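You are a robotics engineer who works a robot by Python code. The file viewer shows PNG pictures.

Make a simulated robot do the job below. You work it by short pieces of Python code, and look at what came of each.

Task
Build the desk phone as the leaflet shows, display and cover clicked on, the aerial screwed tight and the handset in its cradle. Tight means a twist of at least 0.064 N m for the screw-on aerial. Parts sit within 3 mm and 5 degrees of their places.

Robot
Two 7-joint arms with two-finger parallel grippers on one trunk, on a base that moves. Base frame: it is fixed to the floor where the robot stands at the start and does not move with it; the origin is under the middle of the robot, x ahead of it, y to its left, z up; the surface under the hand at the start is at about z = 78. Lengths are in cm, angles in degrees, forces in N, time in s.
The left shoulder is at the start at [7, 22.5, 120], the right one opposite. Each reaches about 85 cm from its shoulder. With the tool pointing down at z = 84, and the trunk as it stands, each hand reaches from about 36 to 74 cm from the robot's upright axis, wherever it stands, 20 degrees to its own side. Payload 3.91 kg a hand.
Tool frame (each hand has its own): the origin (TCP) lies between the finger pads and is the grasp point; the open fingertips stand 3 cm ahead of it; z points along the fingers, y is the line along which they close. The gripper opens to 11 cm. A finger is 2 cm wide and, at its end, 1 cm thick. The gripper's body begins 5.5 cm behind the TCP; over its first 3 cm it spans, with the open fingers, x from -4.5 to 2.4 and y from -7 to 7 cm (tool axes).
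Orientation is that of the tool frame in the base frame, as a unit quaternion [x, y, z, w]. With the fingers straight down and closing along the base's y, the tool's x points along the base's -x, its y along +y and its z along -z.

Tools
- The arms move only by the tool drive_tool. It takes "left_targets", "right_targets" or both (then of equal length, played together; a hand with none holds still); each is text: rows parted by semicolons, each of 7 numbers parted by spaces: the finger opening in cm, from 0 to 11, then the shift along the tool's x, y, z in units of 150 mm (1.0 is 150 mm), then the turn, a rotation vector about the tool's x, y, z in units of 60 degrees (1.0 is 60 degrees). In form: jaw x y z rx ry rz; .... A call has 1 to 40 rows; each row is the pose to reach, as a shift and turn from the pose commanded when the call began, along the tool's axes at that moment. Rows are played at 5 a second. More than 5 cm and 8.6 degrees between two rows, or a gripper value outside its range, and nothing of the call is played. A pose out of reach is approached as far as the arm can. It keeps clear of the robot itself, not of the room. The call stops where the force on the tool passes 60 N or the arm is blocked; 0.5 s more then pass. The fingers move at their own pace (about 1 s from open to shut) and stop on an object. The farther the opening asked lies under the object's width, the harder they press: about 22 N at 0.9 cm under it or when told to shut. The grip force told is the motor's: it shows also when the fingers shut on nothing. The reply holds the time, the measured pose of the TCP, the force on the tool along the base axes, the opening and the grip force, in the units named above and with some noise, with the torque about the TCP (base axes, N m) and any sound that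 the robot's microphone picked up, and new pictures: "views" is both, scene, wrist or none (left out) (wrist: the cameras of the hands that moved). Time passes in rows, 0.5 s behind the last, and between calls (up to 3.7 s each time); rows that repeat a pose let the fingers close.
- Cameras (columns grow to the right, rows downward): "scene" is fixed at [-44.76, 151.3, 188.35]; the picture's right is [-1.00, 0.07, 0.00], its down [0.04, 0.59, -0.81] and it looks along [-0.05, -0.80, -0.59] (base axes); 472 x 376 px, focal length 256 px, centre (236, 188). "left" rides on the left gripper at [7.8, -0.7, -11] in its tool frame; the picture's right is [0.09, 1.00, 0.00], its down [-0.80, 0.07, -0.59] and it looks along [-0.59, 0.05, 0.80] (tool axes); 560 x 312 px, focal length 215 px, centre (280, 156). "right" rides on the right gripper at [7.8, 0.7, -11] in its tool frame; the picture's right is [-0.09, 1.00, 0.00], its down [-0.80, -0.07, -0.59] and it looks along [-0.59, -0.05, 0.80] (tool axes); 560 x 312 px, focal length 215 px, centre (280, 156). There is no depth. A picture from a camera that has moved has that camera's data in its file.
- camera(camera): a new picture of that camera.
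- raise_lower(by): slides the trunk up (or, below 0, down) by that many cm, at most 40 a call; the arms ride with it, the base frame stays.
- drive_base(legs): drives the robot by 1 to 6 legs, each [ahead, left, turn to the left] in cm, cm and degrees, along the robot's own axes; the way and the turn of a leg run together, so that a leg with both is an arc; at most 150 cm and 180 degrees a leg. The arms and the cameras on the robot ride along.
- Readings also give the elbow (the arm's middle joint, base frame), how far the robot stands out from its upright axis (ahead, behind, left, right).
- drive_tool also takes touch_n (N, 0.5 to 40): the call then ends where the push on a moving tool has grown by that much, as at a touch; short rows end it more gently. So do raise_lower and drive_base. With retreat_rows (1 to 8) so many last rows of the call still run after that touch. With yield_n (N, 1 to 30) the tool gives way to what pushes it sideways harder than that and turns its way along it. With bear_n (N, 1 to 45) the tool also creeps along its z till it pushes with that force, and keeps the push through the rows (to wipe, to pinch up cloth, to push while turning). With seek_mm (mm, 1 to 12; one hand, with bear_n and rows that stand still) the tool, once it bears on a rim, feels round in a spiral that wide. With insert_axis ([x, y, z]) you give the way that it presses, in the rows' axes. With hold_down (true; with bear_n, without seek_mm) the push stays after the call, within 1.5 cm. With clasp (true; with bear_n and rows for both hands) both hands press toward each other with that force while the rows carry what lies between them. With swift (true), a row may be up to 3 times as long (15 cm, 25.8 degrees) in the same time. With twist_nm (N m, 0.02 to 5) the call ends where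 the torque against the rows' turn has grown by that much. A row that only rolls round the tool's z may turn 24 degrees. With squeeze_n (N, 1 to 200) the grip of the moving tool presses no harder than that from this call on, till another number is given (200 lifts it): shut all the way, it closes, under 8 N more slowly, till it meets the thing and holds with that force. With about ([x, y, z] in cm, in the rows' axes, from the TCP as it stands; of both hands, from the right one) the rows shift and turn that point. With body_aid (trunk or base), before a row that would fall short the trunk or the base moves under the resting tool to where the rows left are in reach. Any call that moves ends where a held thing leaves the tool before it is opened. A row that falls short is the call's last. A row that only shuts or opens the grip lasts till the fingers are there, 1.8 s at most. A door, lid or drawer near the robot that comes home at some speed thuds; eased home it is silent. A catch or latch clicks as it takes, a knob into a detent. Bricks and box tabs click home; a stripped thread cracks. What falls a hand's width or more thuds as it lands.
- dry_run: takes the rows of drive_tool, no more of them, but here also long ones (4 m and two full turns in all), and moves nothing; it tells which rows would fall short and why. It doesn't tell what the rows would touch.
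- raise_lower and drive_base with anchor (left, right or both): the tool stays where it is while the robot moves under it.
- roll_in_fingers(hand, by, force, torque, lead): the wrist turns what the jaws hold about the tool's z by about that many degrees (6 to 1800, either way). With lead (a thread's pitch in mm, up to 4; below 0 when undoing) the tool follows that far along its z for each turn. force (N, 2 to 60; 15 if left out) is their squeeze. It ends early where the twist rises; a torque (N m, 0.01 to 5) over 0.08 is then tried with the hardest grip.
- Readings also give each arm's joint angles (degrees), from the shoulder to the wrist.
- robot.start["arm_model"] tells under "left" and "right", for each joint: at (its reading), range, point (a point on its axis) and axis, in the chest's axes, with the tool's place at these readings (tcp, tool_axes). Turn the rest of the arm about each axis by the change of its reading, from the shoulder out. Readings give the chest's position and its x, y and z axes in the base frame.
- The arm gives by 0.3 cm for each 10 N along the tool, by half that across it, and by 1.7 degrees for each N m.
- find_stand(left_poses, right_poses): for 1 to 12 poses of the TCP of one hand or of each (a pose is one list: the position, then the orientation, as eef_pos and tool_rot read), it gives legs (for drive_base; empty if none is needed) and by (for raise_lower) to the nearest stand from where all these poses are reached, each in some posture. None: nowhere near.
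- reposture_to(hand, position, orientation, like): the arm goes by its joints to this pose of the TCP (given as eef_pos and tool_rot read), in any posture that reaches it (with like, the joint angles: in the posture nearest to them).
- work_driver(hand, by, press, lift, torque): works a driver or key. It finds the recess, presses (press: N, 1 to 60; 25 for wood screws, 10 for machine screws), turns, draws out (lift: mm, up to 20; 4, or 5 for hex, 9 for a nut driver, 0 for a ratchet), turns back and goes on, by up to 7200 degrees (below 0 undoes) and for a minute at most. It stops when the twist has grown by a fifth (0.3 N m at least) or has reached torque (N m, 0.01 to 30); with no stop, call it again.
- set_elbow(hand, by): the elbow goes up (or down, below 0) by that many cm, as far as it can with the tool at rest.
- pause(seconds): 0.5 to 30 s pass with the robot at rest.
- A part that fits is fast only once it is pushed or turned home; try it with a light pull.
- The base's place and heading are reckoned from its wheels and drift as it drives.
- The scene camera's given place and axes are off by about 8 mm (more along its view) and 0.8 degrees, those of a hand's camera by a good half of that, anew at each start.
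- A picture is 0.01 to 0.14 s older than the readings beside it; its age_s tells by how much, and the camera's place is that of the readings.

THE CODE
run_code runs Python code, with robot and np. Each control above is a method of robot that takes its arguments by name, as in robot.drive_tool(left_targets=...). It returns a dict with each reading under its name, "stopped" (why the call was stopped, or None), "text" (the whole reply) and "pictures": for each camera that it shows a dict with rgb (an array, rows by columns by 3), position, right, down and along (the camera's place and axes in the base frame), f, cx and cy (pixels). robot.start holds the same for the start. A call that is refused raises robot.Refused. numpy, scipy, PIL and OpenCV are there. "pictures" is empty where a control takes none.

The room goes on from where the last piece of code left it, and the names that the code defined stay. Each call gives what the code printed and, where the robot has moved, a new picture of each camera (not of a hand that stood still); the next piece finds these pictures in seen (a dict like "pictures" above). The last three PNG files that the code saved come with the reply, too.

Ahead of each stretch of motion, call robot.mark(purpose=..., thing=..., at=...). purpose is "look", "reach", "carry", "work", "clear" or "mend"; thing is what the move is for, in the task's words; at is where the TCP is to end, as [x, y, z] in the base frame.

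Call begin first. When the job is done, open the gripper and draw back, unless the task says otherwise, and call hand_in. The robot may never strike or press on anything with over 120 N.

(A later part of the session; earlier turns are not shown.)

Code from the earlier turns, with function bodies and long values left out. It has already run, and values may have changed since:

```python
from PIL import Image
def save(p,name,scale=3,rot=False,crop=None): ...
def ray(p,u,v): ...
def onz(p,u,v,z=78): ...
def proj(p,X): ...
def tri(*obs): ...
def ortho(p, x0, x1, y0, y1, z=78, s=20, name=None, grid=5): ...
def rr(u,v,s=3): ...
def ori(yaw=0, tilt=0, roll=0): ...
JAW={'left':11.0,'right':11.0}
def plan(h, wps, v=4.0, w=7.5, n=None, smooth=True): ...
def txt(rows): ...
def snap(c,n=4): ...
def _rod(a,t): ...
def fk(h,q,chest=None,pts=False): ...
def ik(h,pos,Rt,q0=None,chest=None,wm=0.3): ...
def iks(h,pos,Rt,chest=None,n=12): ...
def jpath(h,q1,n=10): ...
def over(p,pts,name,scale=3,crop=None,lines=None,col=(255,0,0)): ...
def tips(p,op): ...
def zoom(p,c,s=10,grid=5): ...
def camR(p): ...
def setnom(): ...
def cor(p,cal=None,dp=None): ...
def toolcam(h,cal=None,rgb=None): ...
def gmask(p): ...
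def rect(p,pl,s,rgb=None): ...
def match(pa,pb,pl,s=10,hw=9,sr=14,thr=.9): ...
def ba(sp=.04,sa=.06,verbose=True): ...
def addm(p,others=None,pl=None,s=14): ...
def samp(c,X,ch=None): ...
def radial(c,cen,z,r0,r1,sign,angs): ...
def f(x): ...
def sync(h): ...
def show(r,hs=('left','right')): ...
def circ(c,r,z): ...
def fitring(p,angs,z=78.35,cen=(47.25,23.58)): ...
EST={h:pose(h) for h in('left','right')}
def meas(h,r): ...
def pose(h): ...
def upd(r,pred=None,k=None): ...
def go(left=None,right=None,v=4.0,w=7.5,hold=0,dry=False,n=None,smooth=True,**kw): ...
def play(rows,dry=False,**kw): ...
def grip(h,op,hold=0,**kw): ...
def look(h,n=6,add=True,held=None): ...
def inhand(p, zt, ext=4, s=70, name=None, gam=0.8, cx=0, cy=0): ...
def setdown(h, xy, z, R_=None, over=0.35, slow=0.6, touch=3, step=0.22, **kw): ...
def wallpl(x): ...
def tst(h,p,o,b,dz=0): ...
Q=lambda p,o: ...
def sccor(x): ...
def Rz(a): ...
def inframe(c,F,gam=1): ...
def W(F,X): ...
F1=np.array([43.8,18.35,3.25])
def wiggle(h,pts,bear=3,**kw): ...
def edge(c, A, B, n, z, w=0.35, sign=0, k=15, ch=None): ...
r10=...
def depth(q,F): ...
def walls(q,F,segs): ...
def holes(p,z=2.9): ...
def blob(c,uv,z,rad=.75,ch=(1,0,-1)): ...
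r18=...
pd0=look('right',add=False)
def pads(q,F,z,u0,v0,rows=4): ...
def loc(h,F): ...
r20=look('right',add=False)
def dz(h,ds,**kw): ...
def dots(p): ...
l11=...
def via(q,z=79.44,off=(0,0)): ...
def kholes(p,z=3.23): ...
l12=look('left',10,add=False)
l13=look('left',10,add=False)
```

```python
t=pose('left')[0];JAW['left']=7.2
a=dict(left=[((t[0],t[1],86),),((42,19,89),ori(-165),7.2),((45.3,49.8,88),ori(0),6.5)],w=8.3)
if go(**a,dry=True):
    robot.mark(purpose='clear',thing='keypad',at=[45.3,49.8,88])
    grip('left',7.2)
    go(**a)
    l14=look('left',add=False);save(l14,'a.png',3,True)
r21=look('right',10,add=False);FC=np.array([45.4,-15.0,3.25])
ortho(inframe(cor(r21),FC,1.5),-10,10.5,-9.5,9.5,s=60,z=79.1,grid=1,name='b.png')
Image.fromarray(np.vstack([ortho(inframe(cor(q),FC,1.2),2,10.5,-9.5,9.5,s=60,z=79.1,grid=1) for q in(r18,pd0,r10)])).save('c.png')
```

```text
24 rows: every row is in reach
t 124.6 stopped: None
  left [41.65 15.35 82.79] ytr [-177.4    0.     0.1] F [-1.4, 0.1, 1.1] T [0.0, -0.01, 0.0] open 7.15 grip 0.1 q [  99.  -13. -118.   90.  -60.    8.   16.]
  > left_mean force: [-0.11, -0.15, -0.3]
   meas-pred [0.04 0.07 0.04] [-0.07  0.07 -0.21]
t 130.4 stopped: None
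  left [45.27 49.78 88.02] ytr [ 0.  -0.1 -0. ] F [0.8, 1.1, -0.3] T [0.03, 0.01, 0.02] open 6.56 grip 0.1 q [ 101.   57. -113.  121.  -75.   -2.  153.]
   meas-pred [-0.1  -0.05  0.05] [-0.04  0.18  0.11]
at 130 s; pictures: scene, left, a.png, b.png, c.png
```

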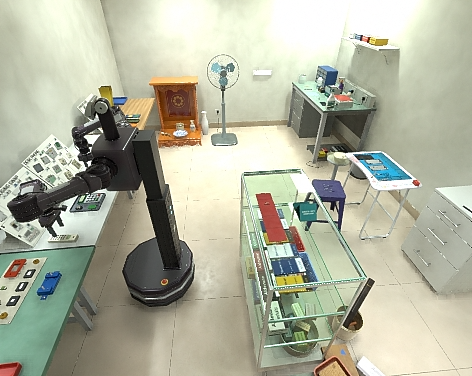

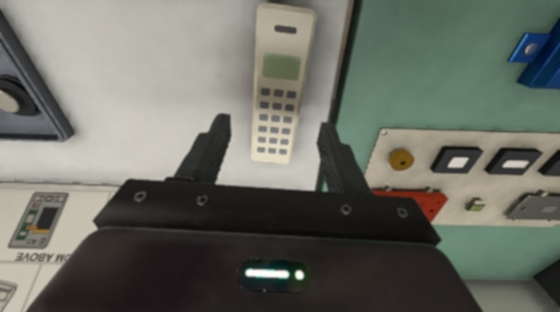

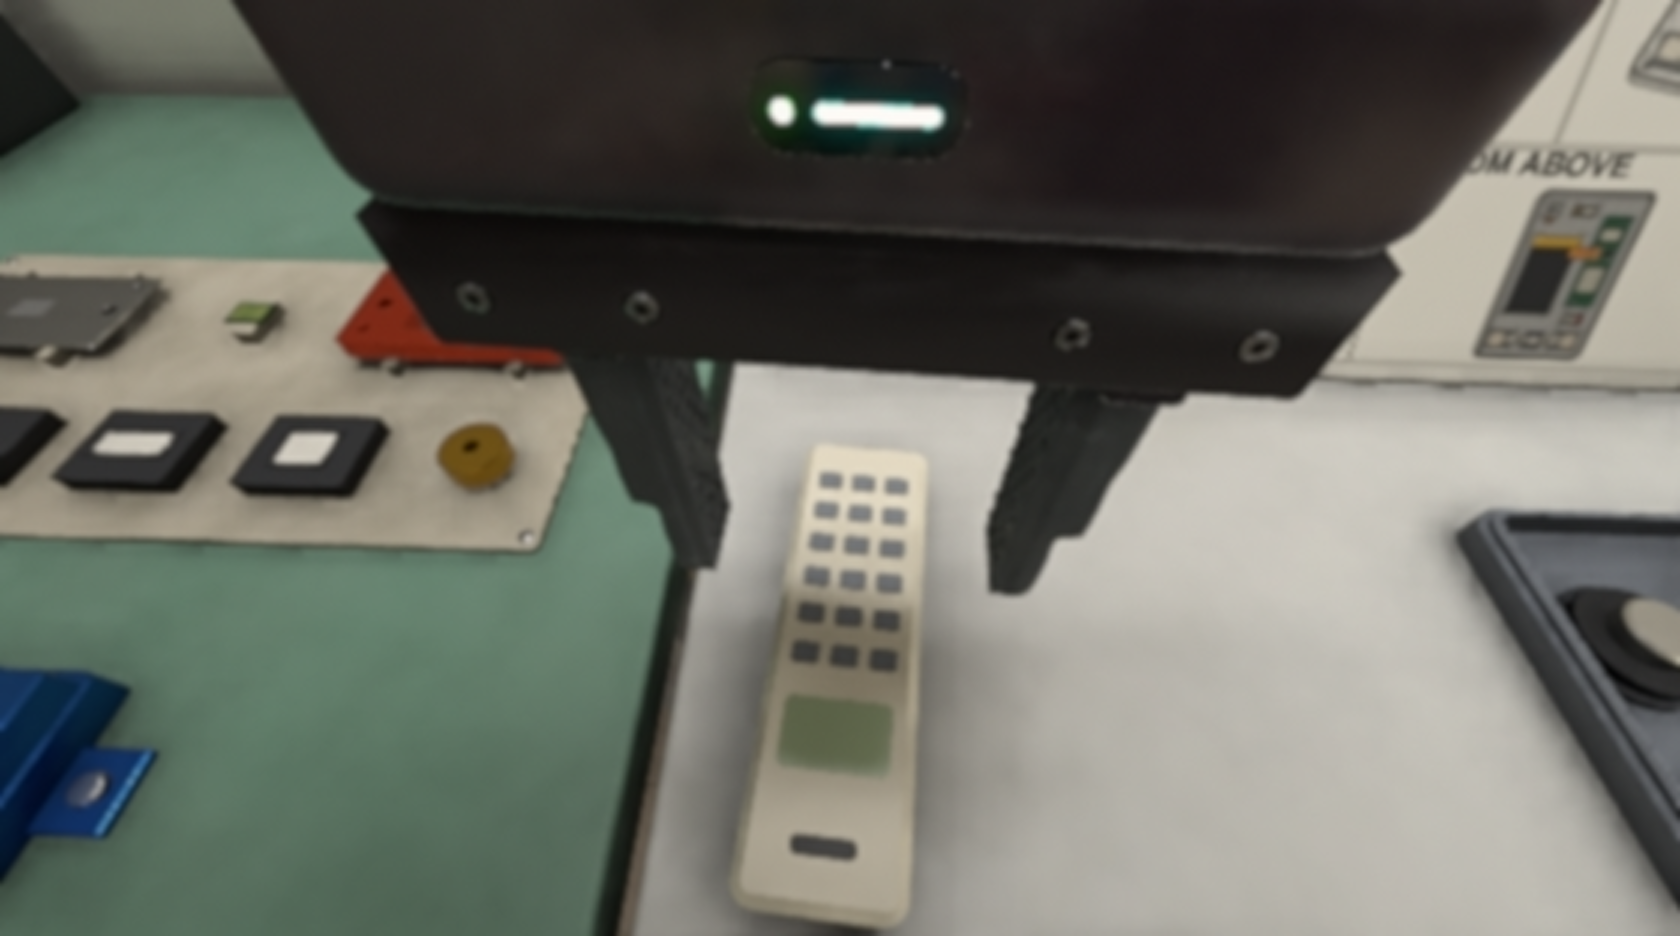

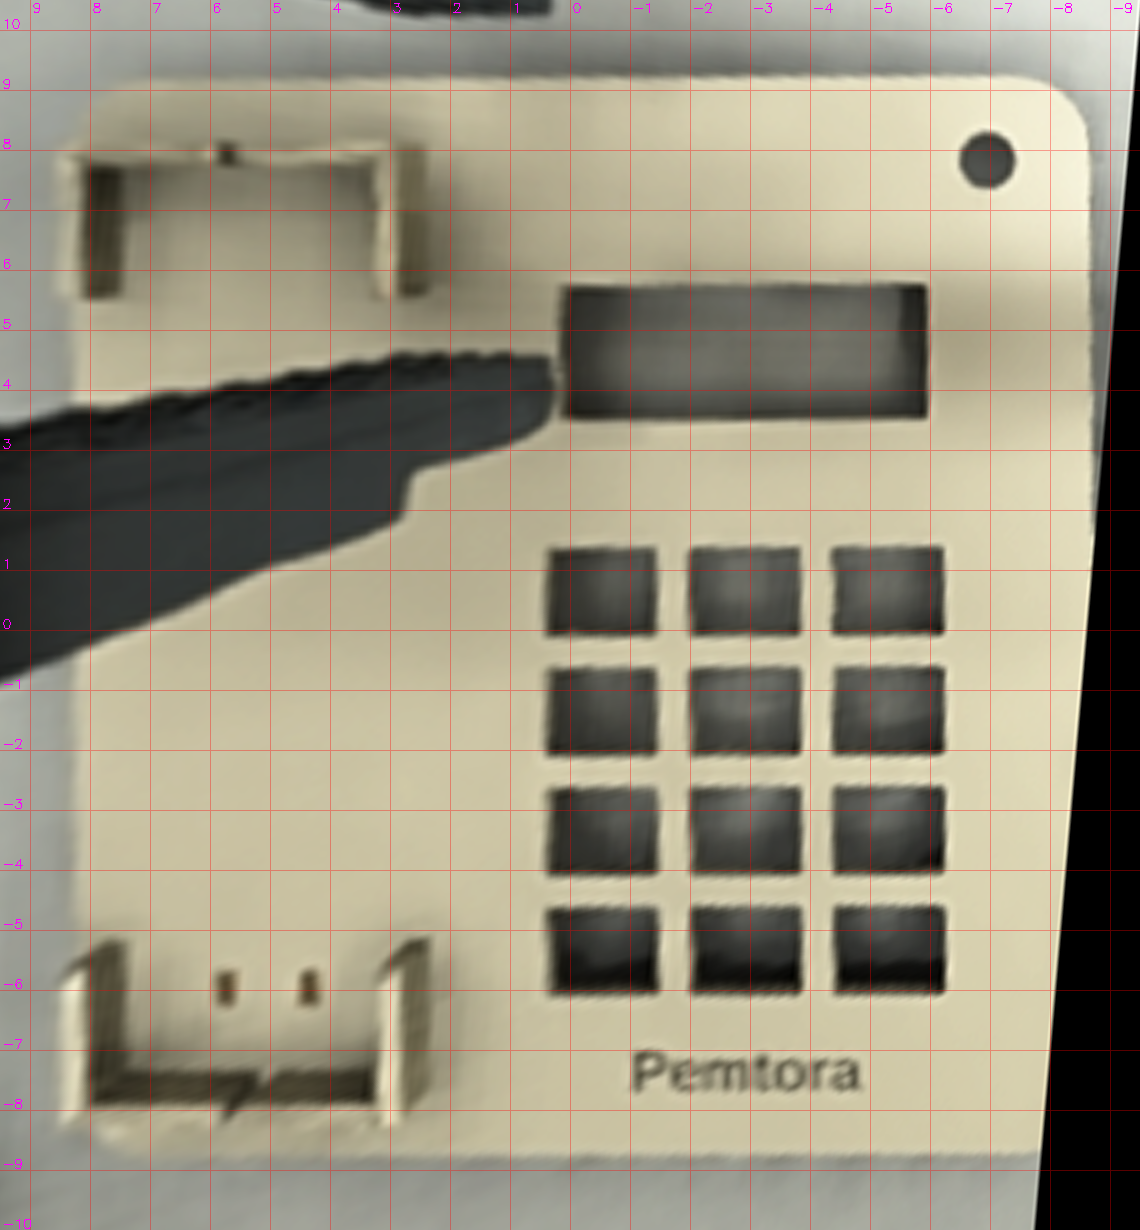

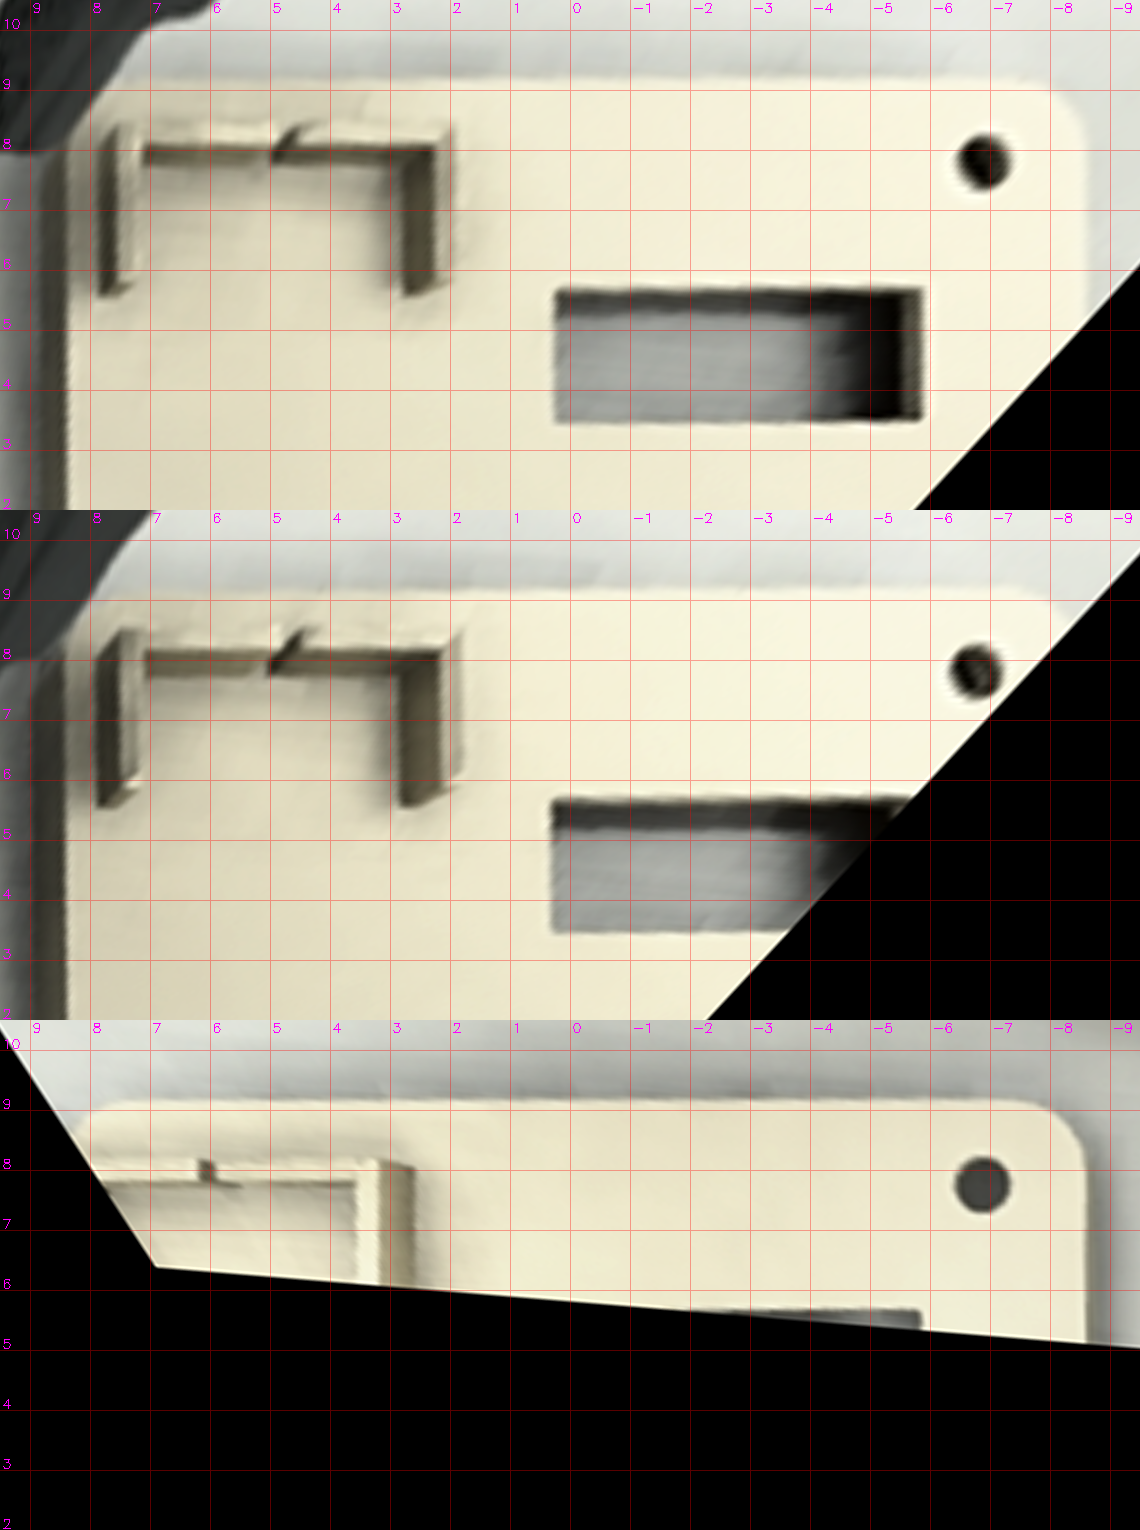

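```python
robot.mark(purpose='reach',thing='cover',at=list(W(FC,(7.5,-1.2,81.7))))
JAW['right']=4.4
r=setdown('right',W(FC,(7.5,-1.2)),81.7,ori(93.45),over=0,slow=.6,step=.2)
if not r['stopped']:
    r=grip('right',0,squeeze_n=200)
    gv=pose('right');pv0=look('right',add=False)
    def covview(p,z=2.66,s=45):
        t,R_=cor(p)['tcp'];tc=toolcam('right',rgb=(255*(p['rgb']/255.)**1.3).astype(np.uint8));M=np.array([[0,-1,0],[-1,0,0],[0,0,-1.]])
        return dict(tc,position=M@tc['position']+[7.255,-1.0,0],right=M@tc['right'],down=M@tc['down'],along=M@tc['along'])
    if 3.1<r['right_opening']<3.8:
        robot.mark(purpose='carry',thing='cover',at=list(W(F1,(7.3,-1.0,83))))
        t=gv[0];go(right=[(t+[.1,0,1.5],),(t+[2.8,.5,5],)],v=2,hold=1)
        pv1=look('right',add=False)
        Image.fromarray(np.hstack([ortho(covview(p),-10,10,-9,9.5,s=46,z=-2.66,grid=1) for p in(pv0,pv1)])).save('a.png')
```

```text
t 133.0 stopped: None
  right [ 52.96 -15.76  81.74] ytr [93.4  0.1  0.1] F [0.4, -1.0, -0.5] T [0.01, -0.02, 0.0] open 4.29 grip 0.1 q [  97.   65. -123.   87.  -64.    5.   19.]
   meas-pred [0.02 0.04 0.11] [ 0.27  0.32 -0.15]
t 134.1 stopped: None
  right [ 52.97 -15.75  81.75] ytr [93.4  0.1  0.1] F [1.2, -0.4, -0.1] T [-0.01, -0.05, -0.03] open 3.42 grip 21.5 q [  97.   66. -123.   87.  -64.    4.   19.]
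  > right_mean force: [0.01, 0.07, 0.09]
   meas-pred [0.04 0.02 0.05] [ 0.   -0.14  0.08]
t 135.6 stopped: None
  right [ 55.77 -15.27  86.72] ytr [93.4  0.1 -0. ] F [-0.1, 0.6, -0.7] T [-0.04, -0.08, 0.0] open 3.39 grip 21.8 q [ 102.   63. -120.   84.  -71.    7.   18.]
   meas-pred [-0.01 -0.06 -0.11] [-0.04 -0.18 -0.01]
at 136 s; pictures: scene, right, a.png
```

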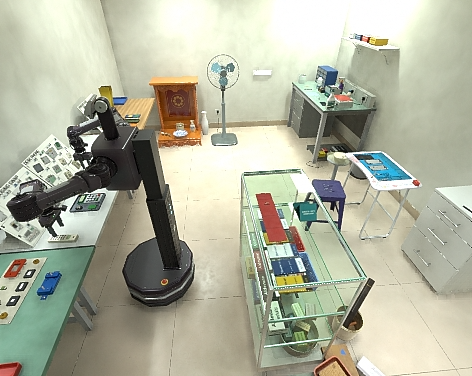

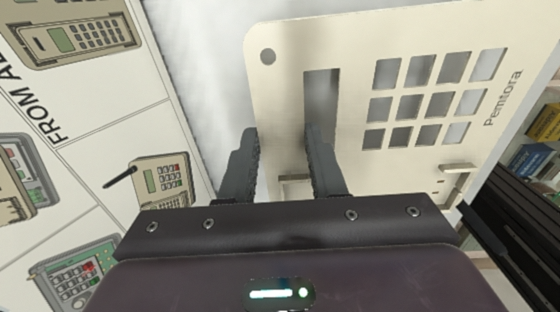

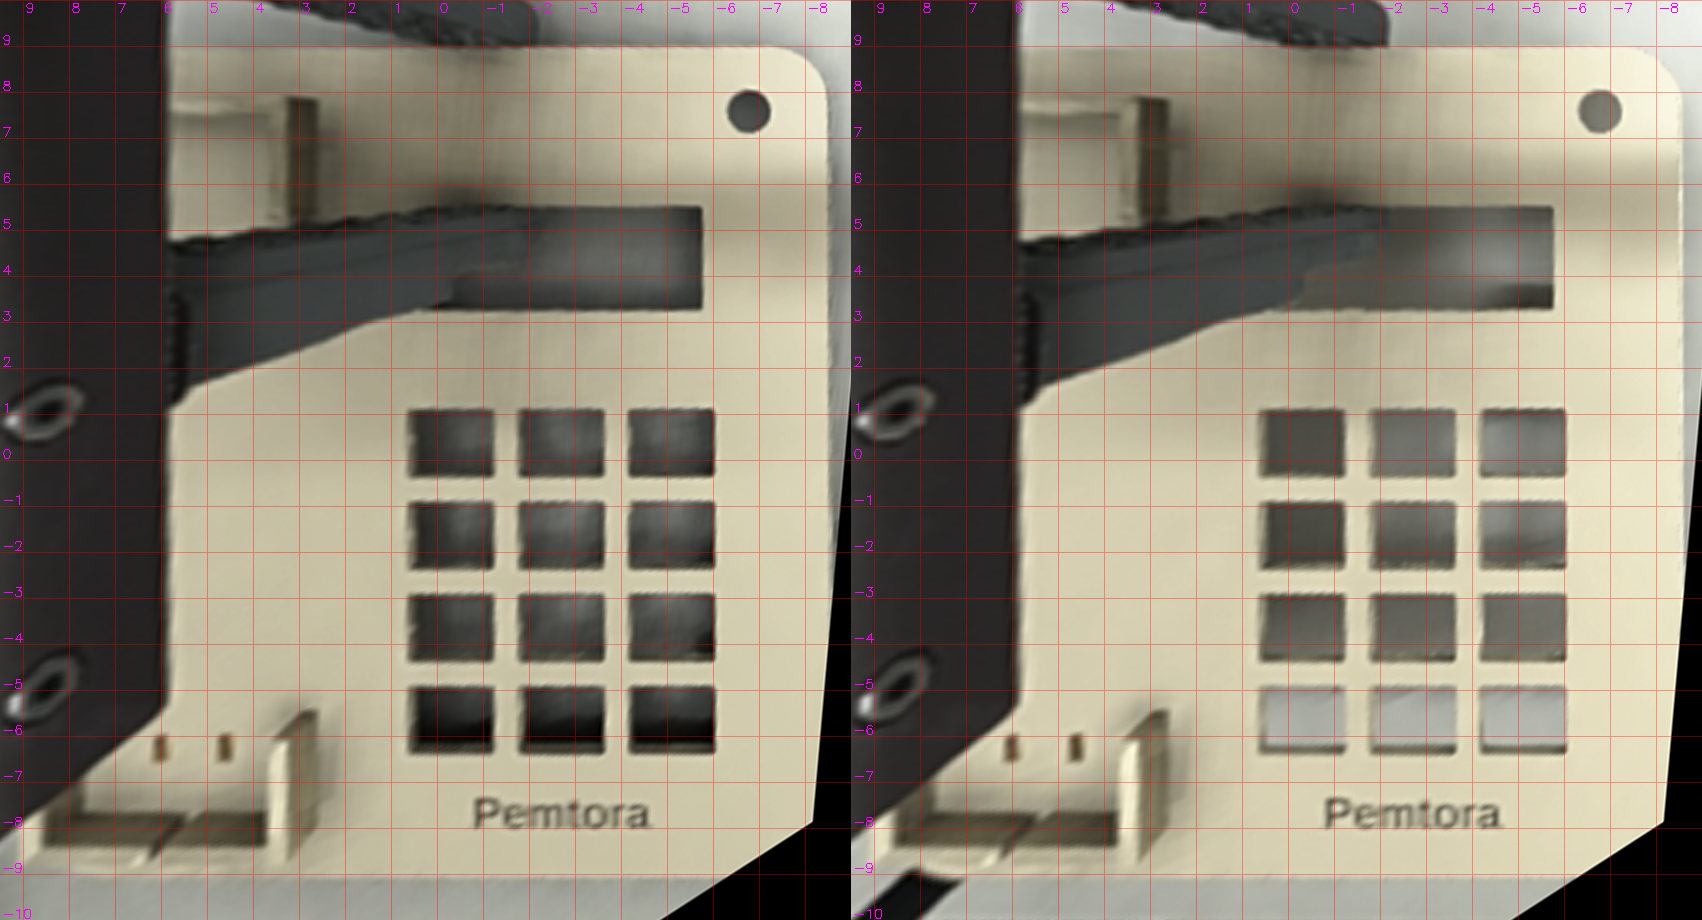

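```python
a=dict(right=[((54.5,7,87),ori(93.35)),(W(F1,(7.32,-2.5,87)),),(W(F1,(7.32,-1.04,86.2)),),(W(F1,(7.32,-1.04,84.8)),)],v=3,hold=2)
if go(**a,dry=True):
    go(**a)
    r22=look('right',10,add=False);print(loc('right',F1));save(r22,'a.png',3,True)
    Image.fromarray(np.hstack([ortho(inframe(cor(r22),F1,.6),-10,10.5,-9,2,s=60,z=z,grid=1) for z in(80.5,79.98)])).save('b.png')
```

```text
16 rows: every row is in reach
t 139.6 stopped: None
  right [51.14 17.73 84.78] ytr [93.4 -0.  -0. ] F [0.7, 0.5, -0.5] T [-0.01, -0.07, -0.03] open 3.39 grip 21.6 q [  97.   26. -114.  101.  -68.    1.   71.]
  > right_mean force: [0.04, -0.21, -0.89]
   meas-pred [-0.06  0.02 -0.04] [-0.03 -0.06  0.09]
[ 7.3  -1.03 84.78]
at 140 s; pictures: scene, right, a.png, b.png
```

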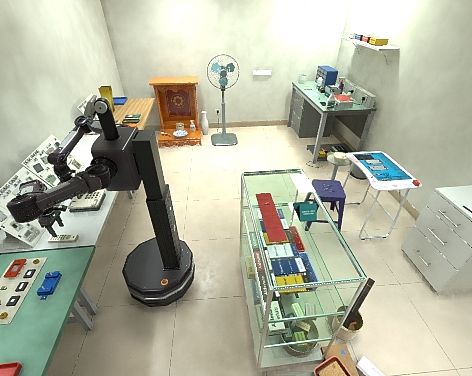

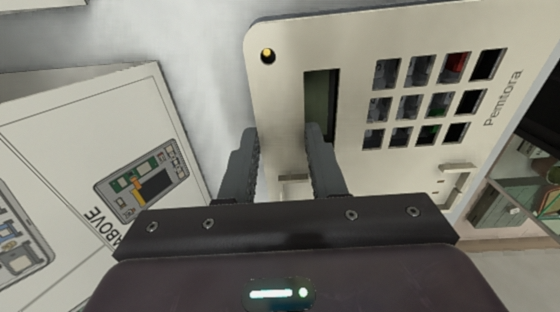

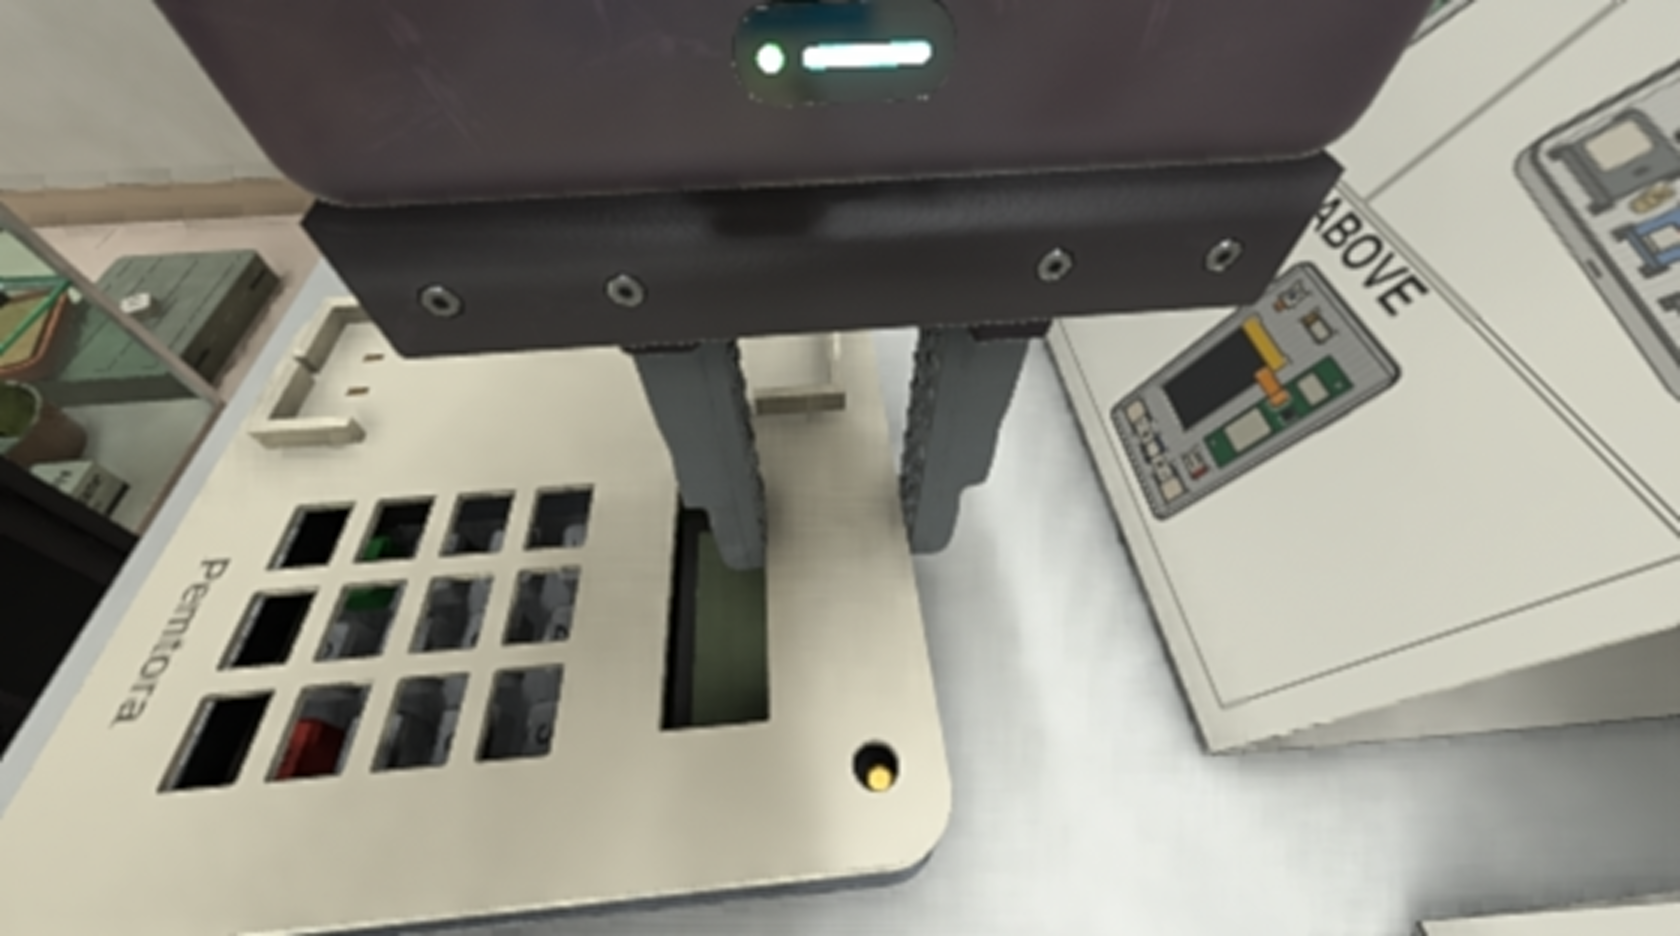

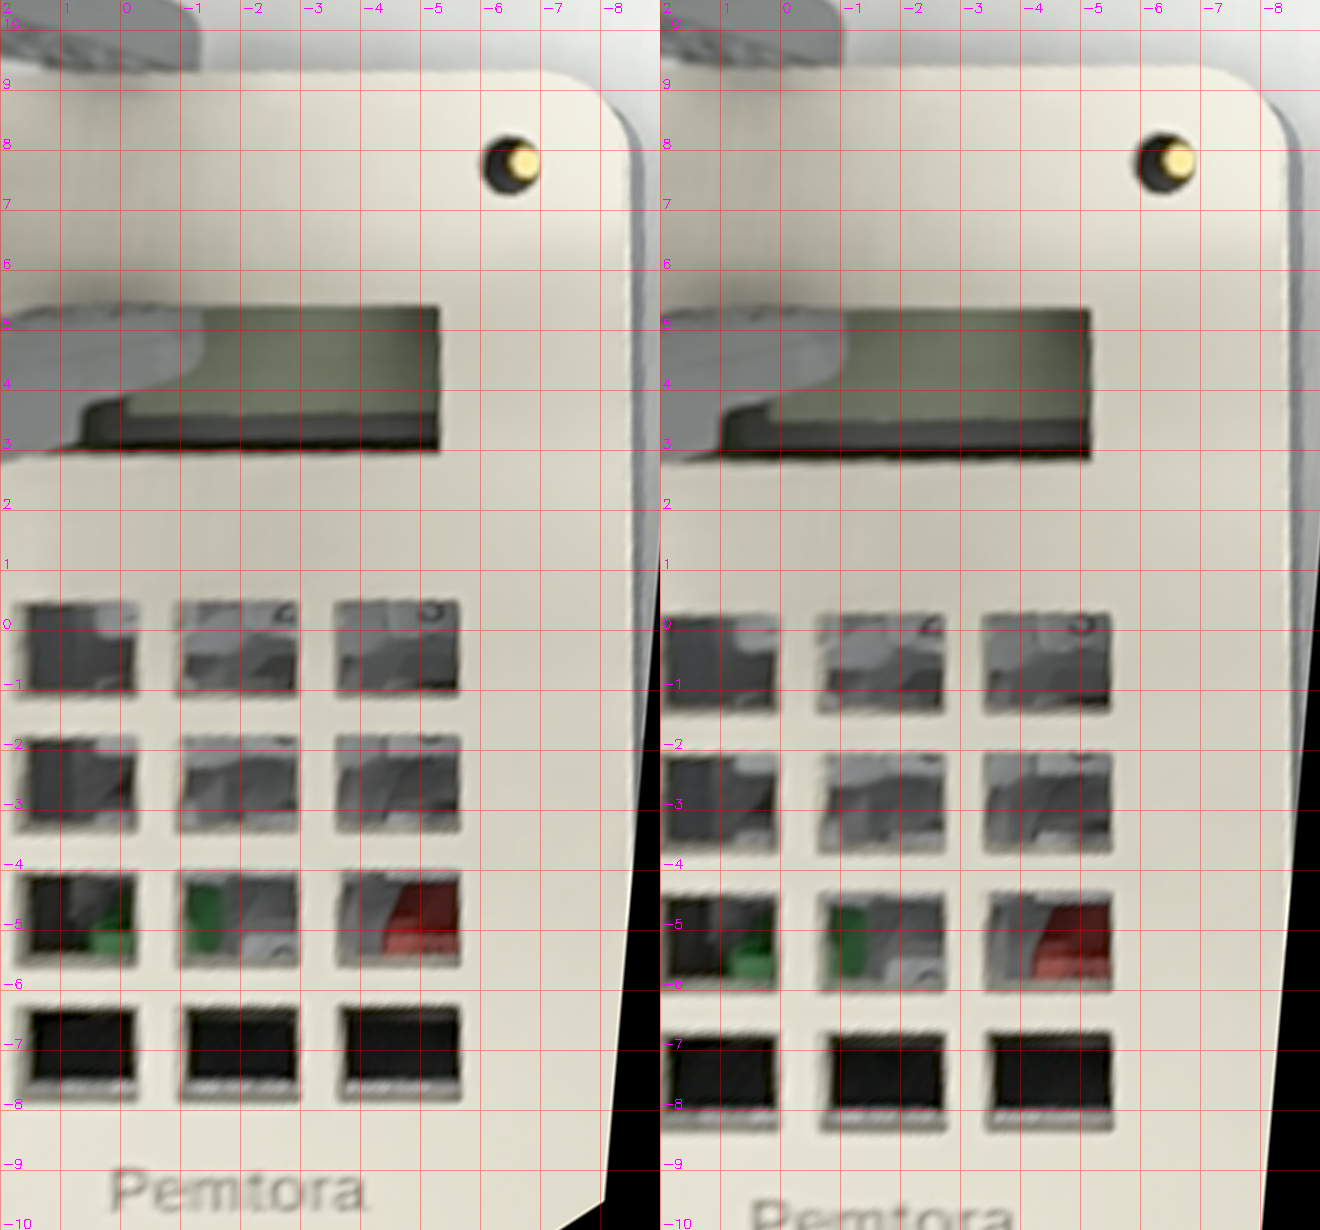

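```python
def cmp(q):
    c=inframe(cor(q),F1);zc=c['tcp'][0][2]-2.64
    print('base edge',[(u,round(-8.5+edge(c,(u-.7,-8.5),(u+.7,-8.5),(0,1),78.05,w=.2,sign=-1),3)) for u in(6.5,5,3.5,2,.5)])
    print('cover edge',[(u,round(-8.55+edge(c,(u-.7,-8.55),(u+.7,-8.55),(0,1),zc-1.0,w=.2,sign=1),3)) for u in(6.5,5,3.5,2,.5,-1)])
    print('display edge',[(v,round(3.5+edge(c,(3.5,v-.5),(3.5,v+.5),(1,0),79.98,w=.2,sign=1),3)) for v in(-.8,-2,-3.2,-4.4)])
    print('stud',blob(c,(7.72,-6.85),81.2,rad=.33,ch=(1,0,-1)))
cmp(r22)
Image.fromarray(np.hstack([ortho(inframe(cor(r22),F1,.8),6.5,8.9,-8,-5.6,s=250,z=z,grid=.5) for z in(81.2,82.14)])).save('b.png')
```

```text
base edge [(6.5, np.float64(-8.62)), (5, np.float64(-8.58)), (3.5, np.float64(-8.597)), (2, np.float64(-8.614)), (0.5, np.float64(-8.583))]
cover edge [(6.5, np.float64(-8.553)), (5, np.float64(-8.559)), (3.5, np.float64(-8.564)), (2, np.float64(-8.573)), (0.5, np.float64(-8.581)), (-1, np.float64(-8.587))]
display edge [(-0.8, np.float64(3.497)), (-2, np.float64(3.486)), (-3.2, np.float64(3.52)), (-4.4, np.float64(3.52))]
stud [ 7.74 -6.9 ]
at 140 s; pictures: b.png
```

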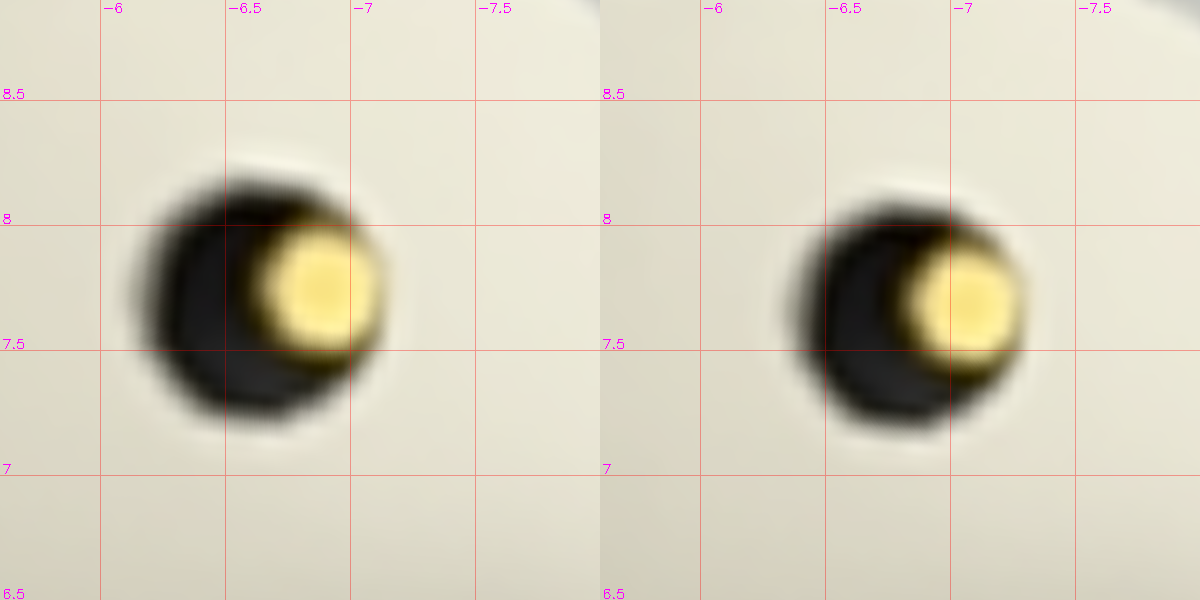

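```python
r=setdown('right',W(F1,(7.42,-1.09)),82.9,ori(93.25),over=.2,slow=.9,step=.17)
r23=look('right',10,add=False);print(loc('right',F1));save(r23,'a.png',3,True)
ortho(inframe(cor(r23),F1,.9),-10,10.5,-9,2,s=60,z=pose('right')[0][2]-2.64,grid=1,name='b.png')
```

```text
t 141.7 stopped: stopped in row 8 (right hand): the force on the tool changed by as much as was asked; the commanded pose now lies on the row's line, as far along as the tool got
  right [51.28 17.62 83.1 ] ytr [93.2 -0.   0. ] F [0.1, 0.4, -1.2] T [-0.01, 0.0, -0.01] open 3.39 grip 21.8 q [  95.   26. -115.  100.  -66.    0.   70.]
  > stopped in row 8 (right hand): the force on the tool changed by as much as was asked; the commanded pose now lies on the row's line, as far along as the tool got
   meas-pred [ 0.04 -0.18 -0.  ] [-0.03  0.02 -0.  ]
[ 7.43 -1.15 83.1 ]
at 142 s; pictures: scene, right, a.png, b.png
```

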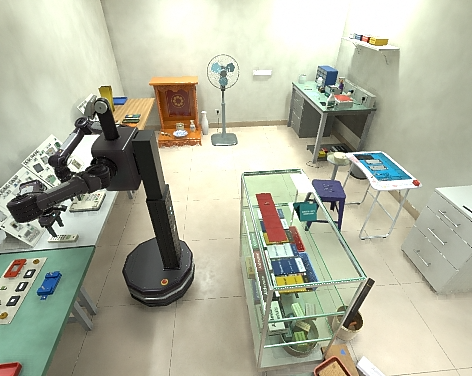

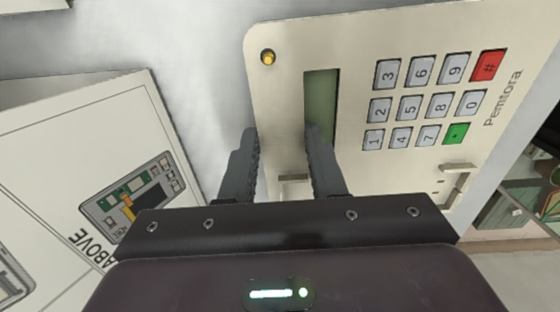

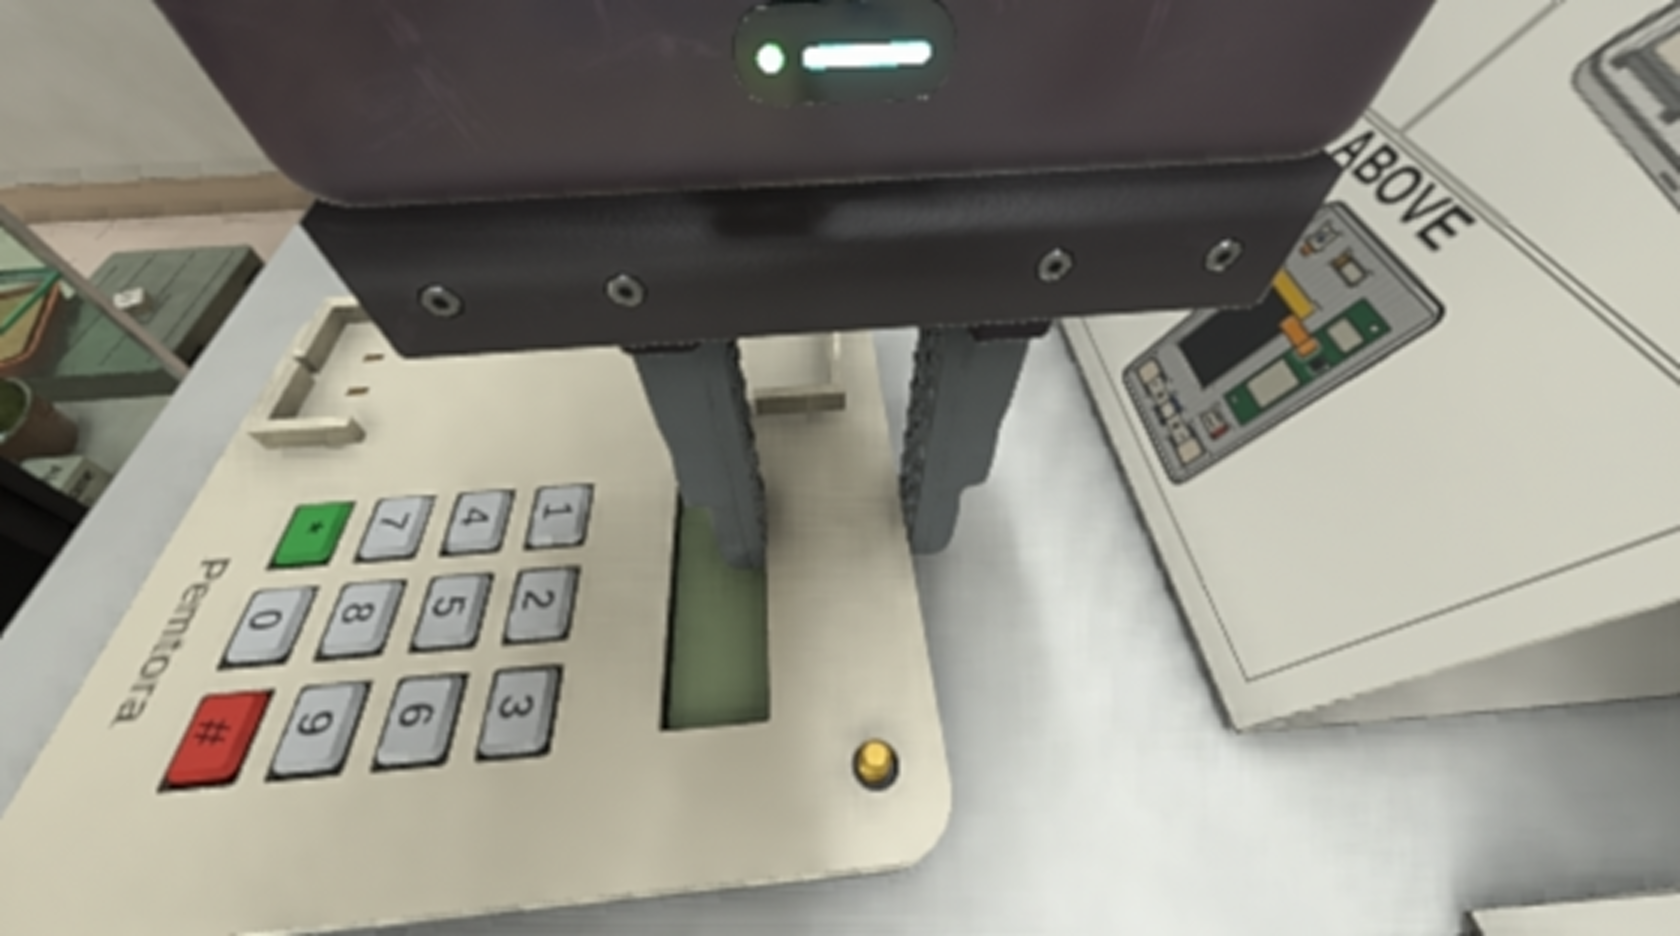

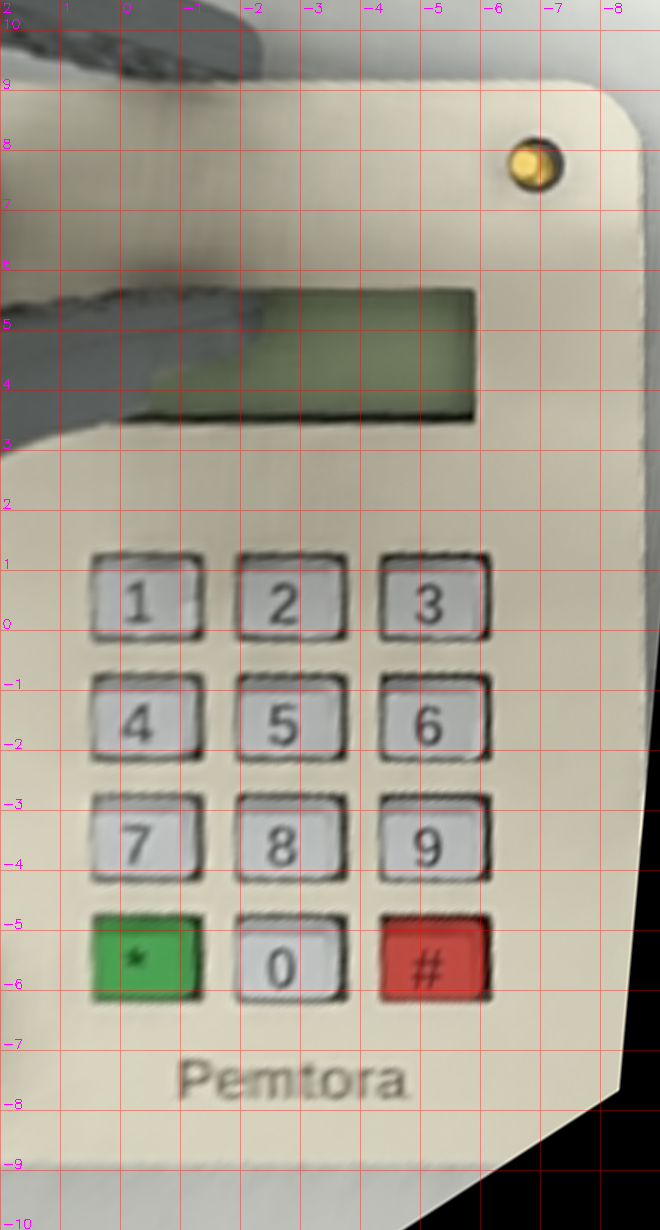

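```python
robot.mark(purpose='clear',thing='cover',at=list(pose('right')[0]+[0,0,2]))
grip('right',4.3)
t=pose('right')[0]
robot.mark(purpose='work',thing='cover',at=list(W(F1,(0.15,1.75,83.3))))
go(right=[(t+[0,0,1.5],),(W(F1,(6,-.6,85.3)),),(W(F1,(1,1.5,85.3)),),(W(F1,(0.15,1.75,84.0)),)],v=2.2,hold=1)
r24=look('right',8,add=False);print(loc('right',F1))
a=ortho(inframe(cor(r24),F1,.9),-10,10.5,-9,4,s=55,z=80.4,grid=1)
r=dz('right',[.2,.4,.6,.8,1.0],touch_n=4)
r=dz('right',[.15,.3,.45,.6,.75,.9,.9],touch_n=30)
r25=look('right',8,add=False);print(loc('right',F1))
b=ortho(inframe(cor(r25),F1,.9),-10,10.5,-9,4,s=55,z=80.4,grid=1)
Image.fromarray(np.hstack([a,b])).save('a.png')
```

```text
t 142.6 stopped: None
  right [51.28 17.59 83.1 ] ytr [93.3 -0.   0. ] F [0.4, -0.3, 0.3] T [0.0, 0.03, -0.03] open 4.29 grip 0.0 q [  95.   26. -115.   99.  -67.    0.   70.]
  > right_mean force: [0.28, -0.4, 0.73]
   meas-pred [ 0.   -0.08  0.01] [-0.1   0.1   0.01]
t 144.4 stopped: None
  right [43.86 20.09 84.  ] ytr [93.3 -0.   0. ] F [0.0, 0.5, -0.3] T [0.02, 0.02, 0.01] open 4.29 grip 0.1 q [  93.   26. -112.  113.  -70.   -5.   83.]
   meas-pred [ 0.04 -0.05 -0.01] [-0.01  0.    0.09]
[ 0.16  1.73 84.  ]
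t 145.9 stopped: stopped in row 5 (right hand): the force on the tool changed by as much as was asked; the commanded pose now lies on the row's line, as far along as the tool got
  right [43.83 20.1  83.47] ytr [93.3 -0.   0.1] F [-0.7, 0.5, -0.4] T [-0.02, 0.01, -0.02] open 4.29 grip 0.0 q [  94.   25. -114.  113.  -68.   -5.   83.]
  > heard: snap
  > stopped in row 5 (right hand): the force on the tool changed by as much as was asked; the commanded pose now lies on the row's line, as far along as the tool got
   meas-pred [-0.1   0.04 -0.  ] [-0.    0.04  0.  ]
t 147.4 stopped: None
  right [43.78 20.06 83.42] ytr [93.3 -0.1  0.1] F [-0.8, -1.9, 20.4] T [-0.09, 0.11, -0.03] open 4.29 grip 0.2 q [  93.   25. -114.  112.  -68.   -5.   83.]
   meas-pred [-0.05 -0.04  0.85] [-0.03 -0.01  0.04]
[ 0.08  1.71 83.42]
at 147 s; pictures: scene, right, a.png
```

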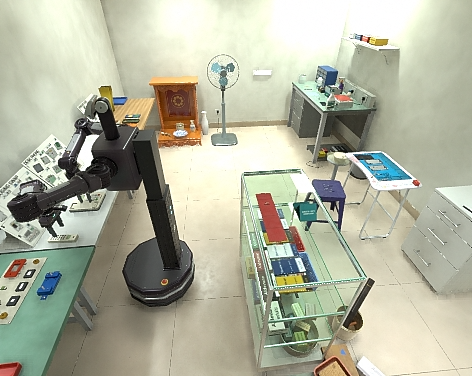

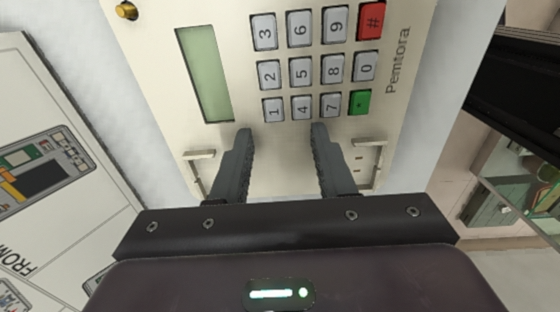

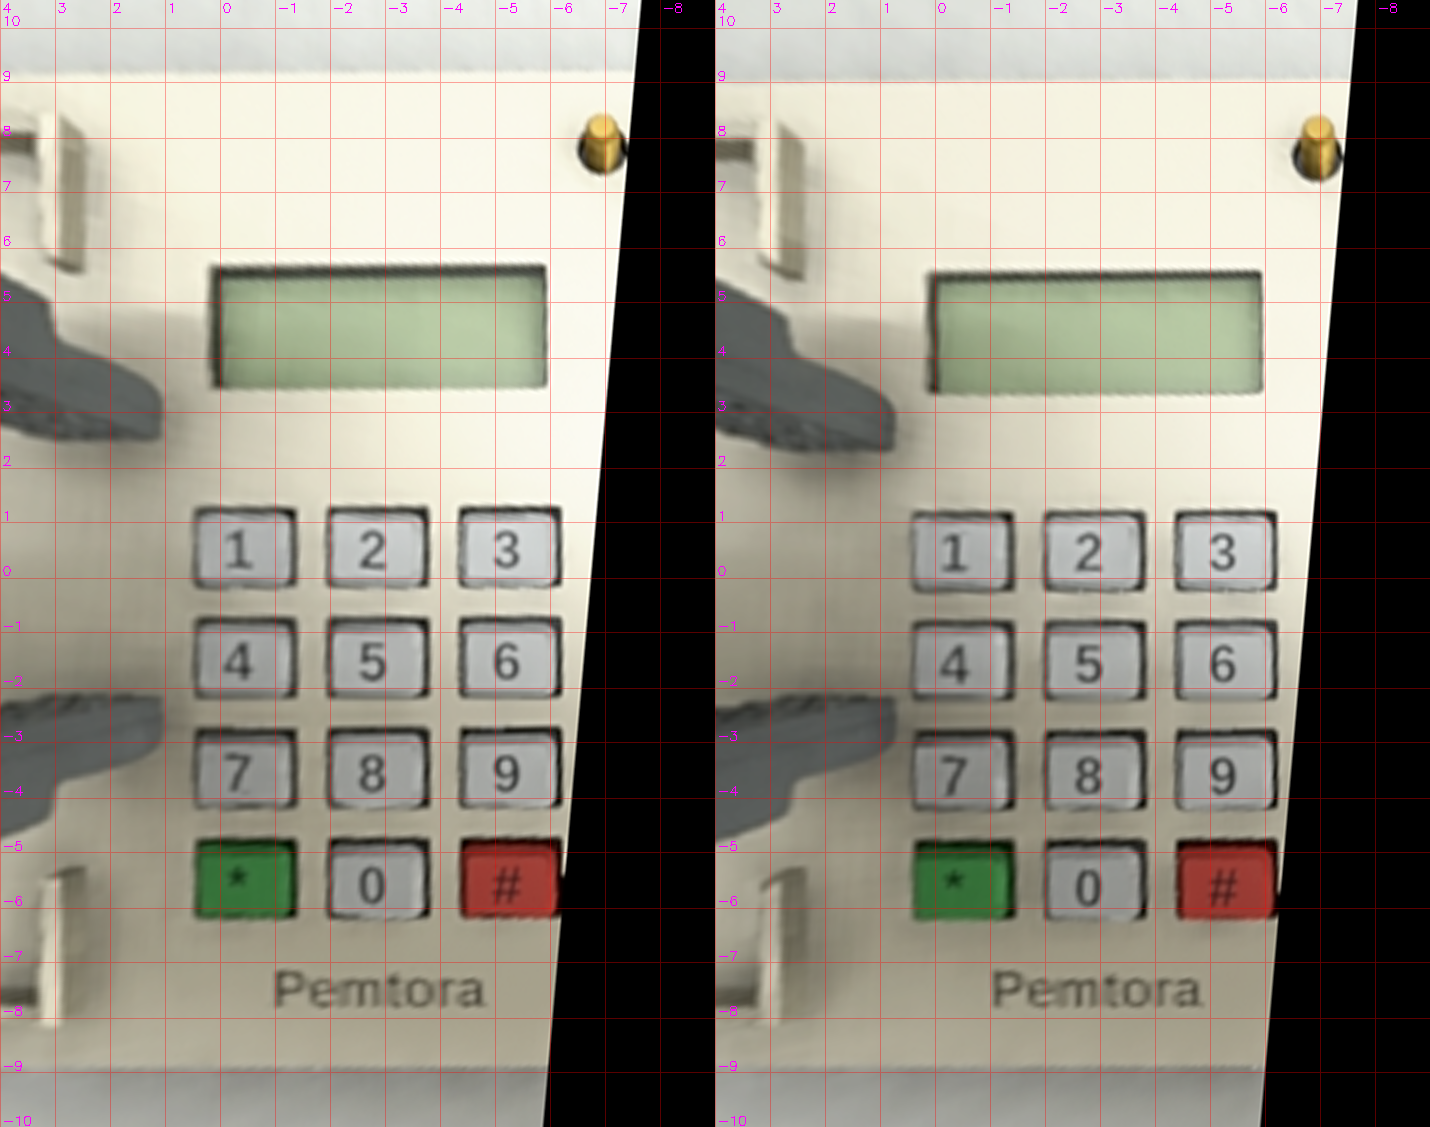

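```python
t=pose('right')[0];EST['right']=(np.array([43.83,20.1,82.6]),pose('right')[1])
robot.mark(purpose='work',thing='cover',at=list(W(F1,(7.42,-1.15,83.1))))
go(right=[(W(F1,(.15,1.75,84.6)),),(W(F1,(1.5,1.2,85.2)),),(W(F1,(6.7,-.9,85.2)),),(W(F1,(7.42,-1.15,84.4)),),(W(F1,(7.42,-1.15,83.7)),)],v=2.2,hold=1)
p=look('right',6,add=False);print(loc('right',F1))
ortho(inframe(cor(p),F1,.9),-10,12,-9,4,s=45,z=80.36,grid=1,name='a.png')
l15=look('left',10,add=False);Image.fromarray(zoom(l15,(0,0,100,170),6)[::-1,::-1]).save('b.png')
```

```text
t 149.3 stopped: None
  right [51.25 17.59 83.67] ytr [93.3 -0.1  0.1] F [-0.3, -0.2, 0.3] T [0.02, 0.02, 0.02] open 4.29 grip 0.1 q [  95.   26. -115.  100.  -67.    1.   70.]
   meas-pred [-0.08 -0.09 -0.08] [ 0.    0.06 -0.04]
[ 7.39 -1.18 83.67]
at 149 s; pictures: scene, right, a.png, b.png
```

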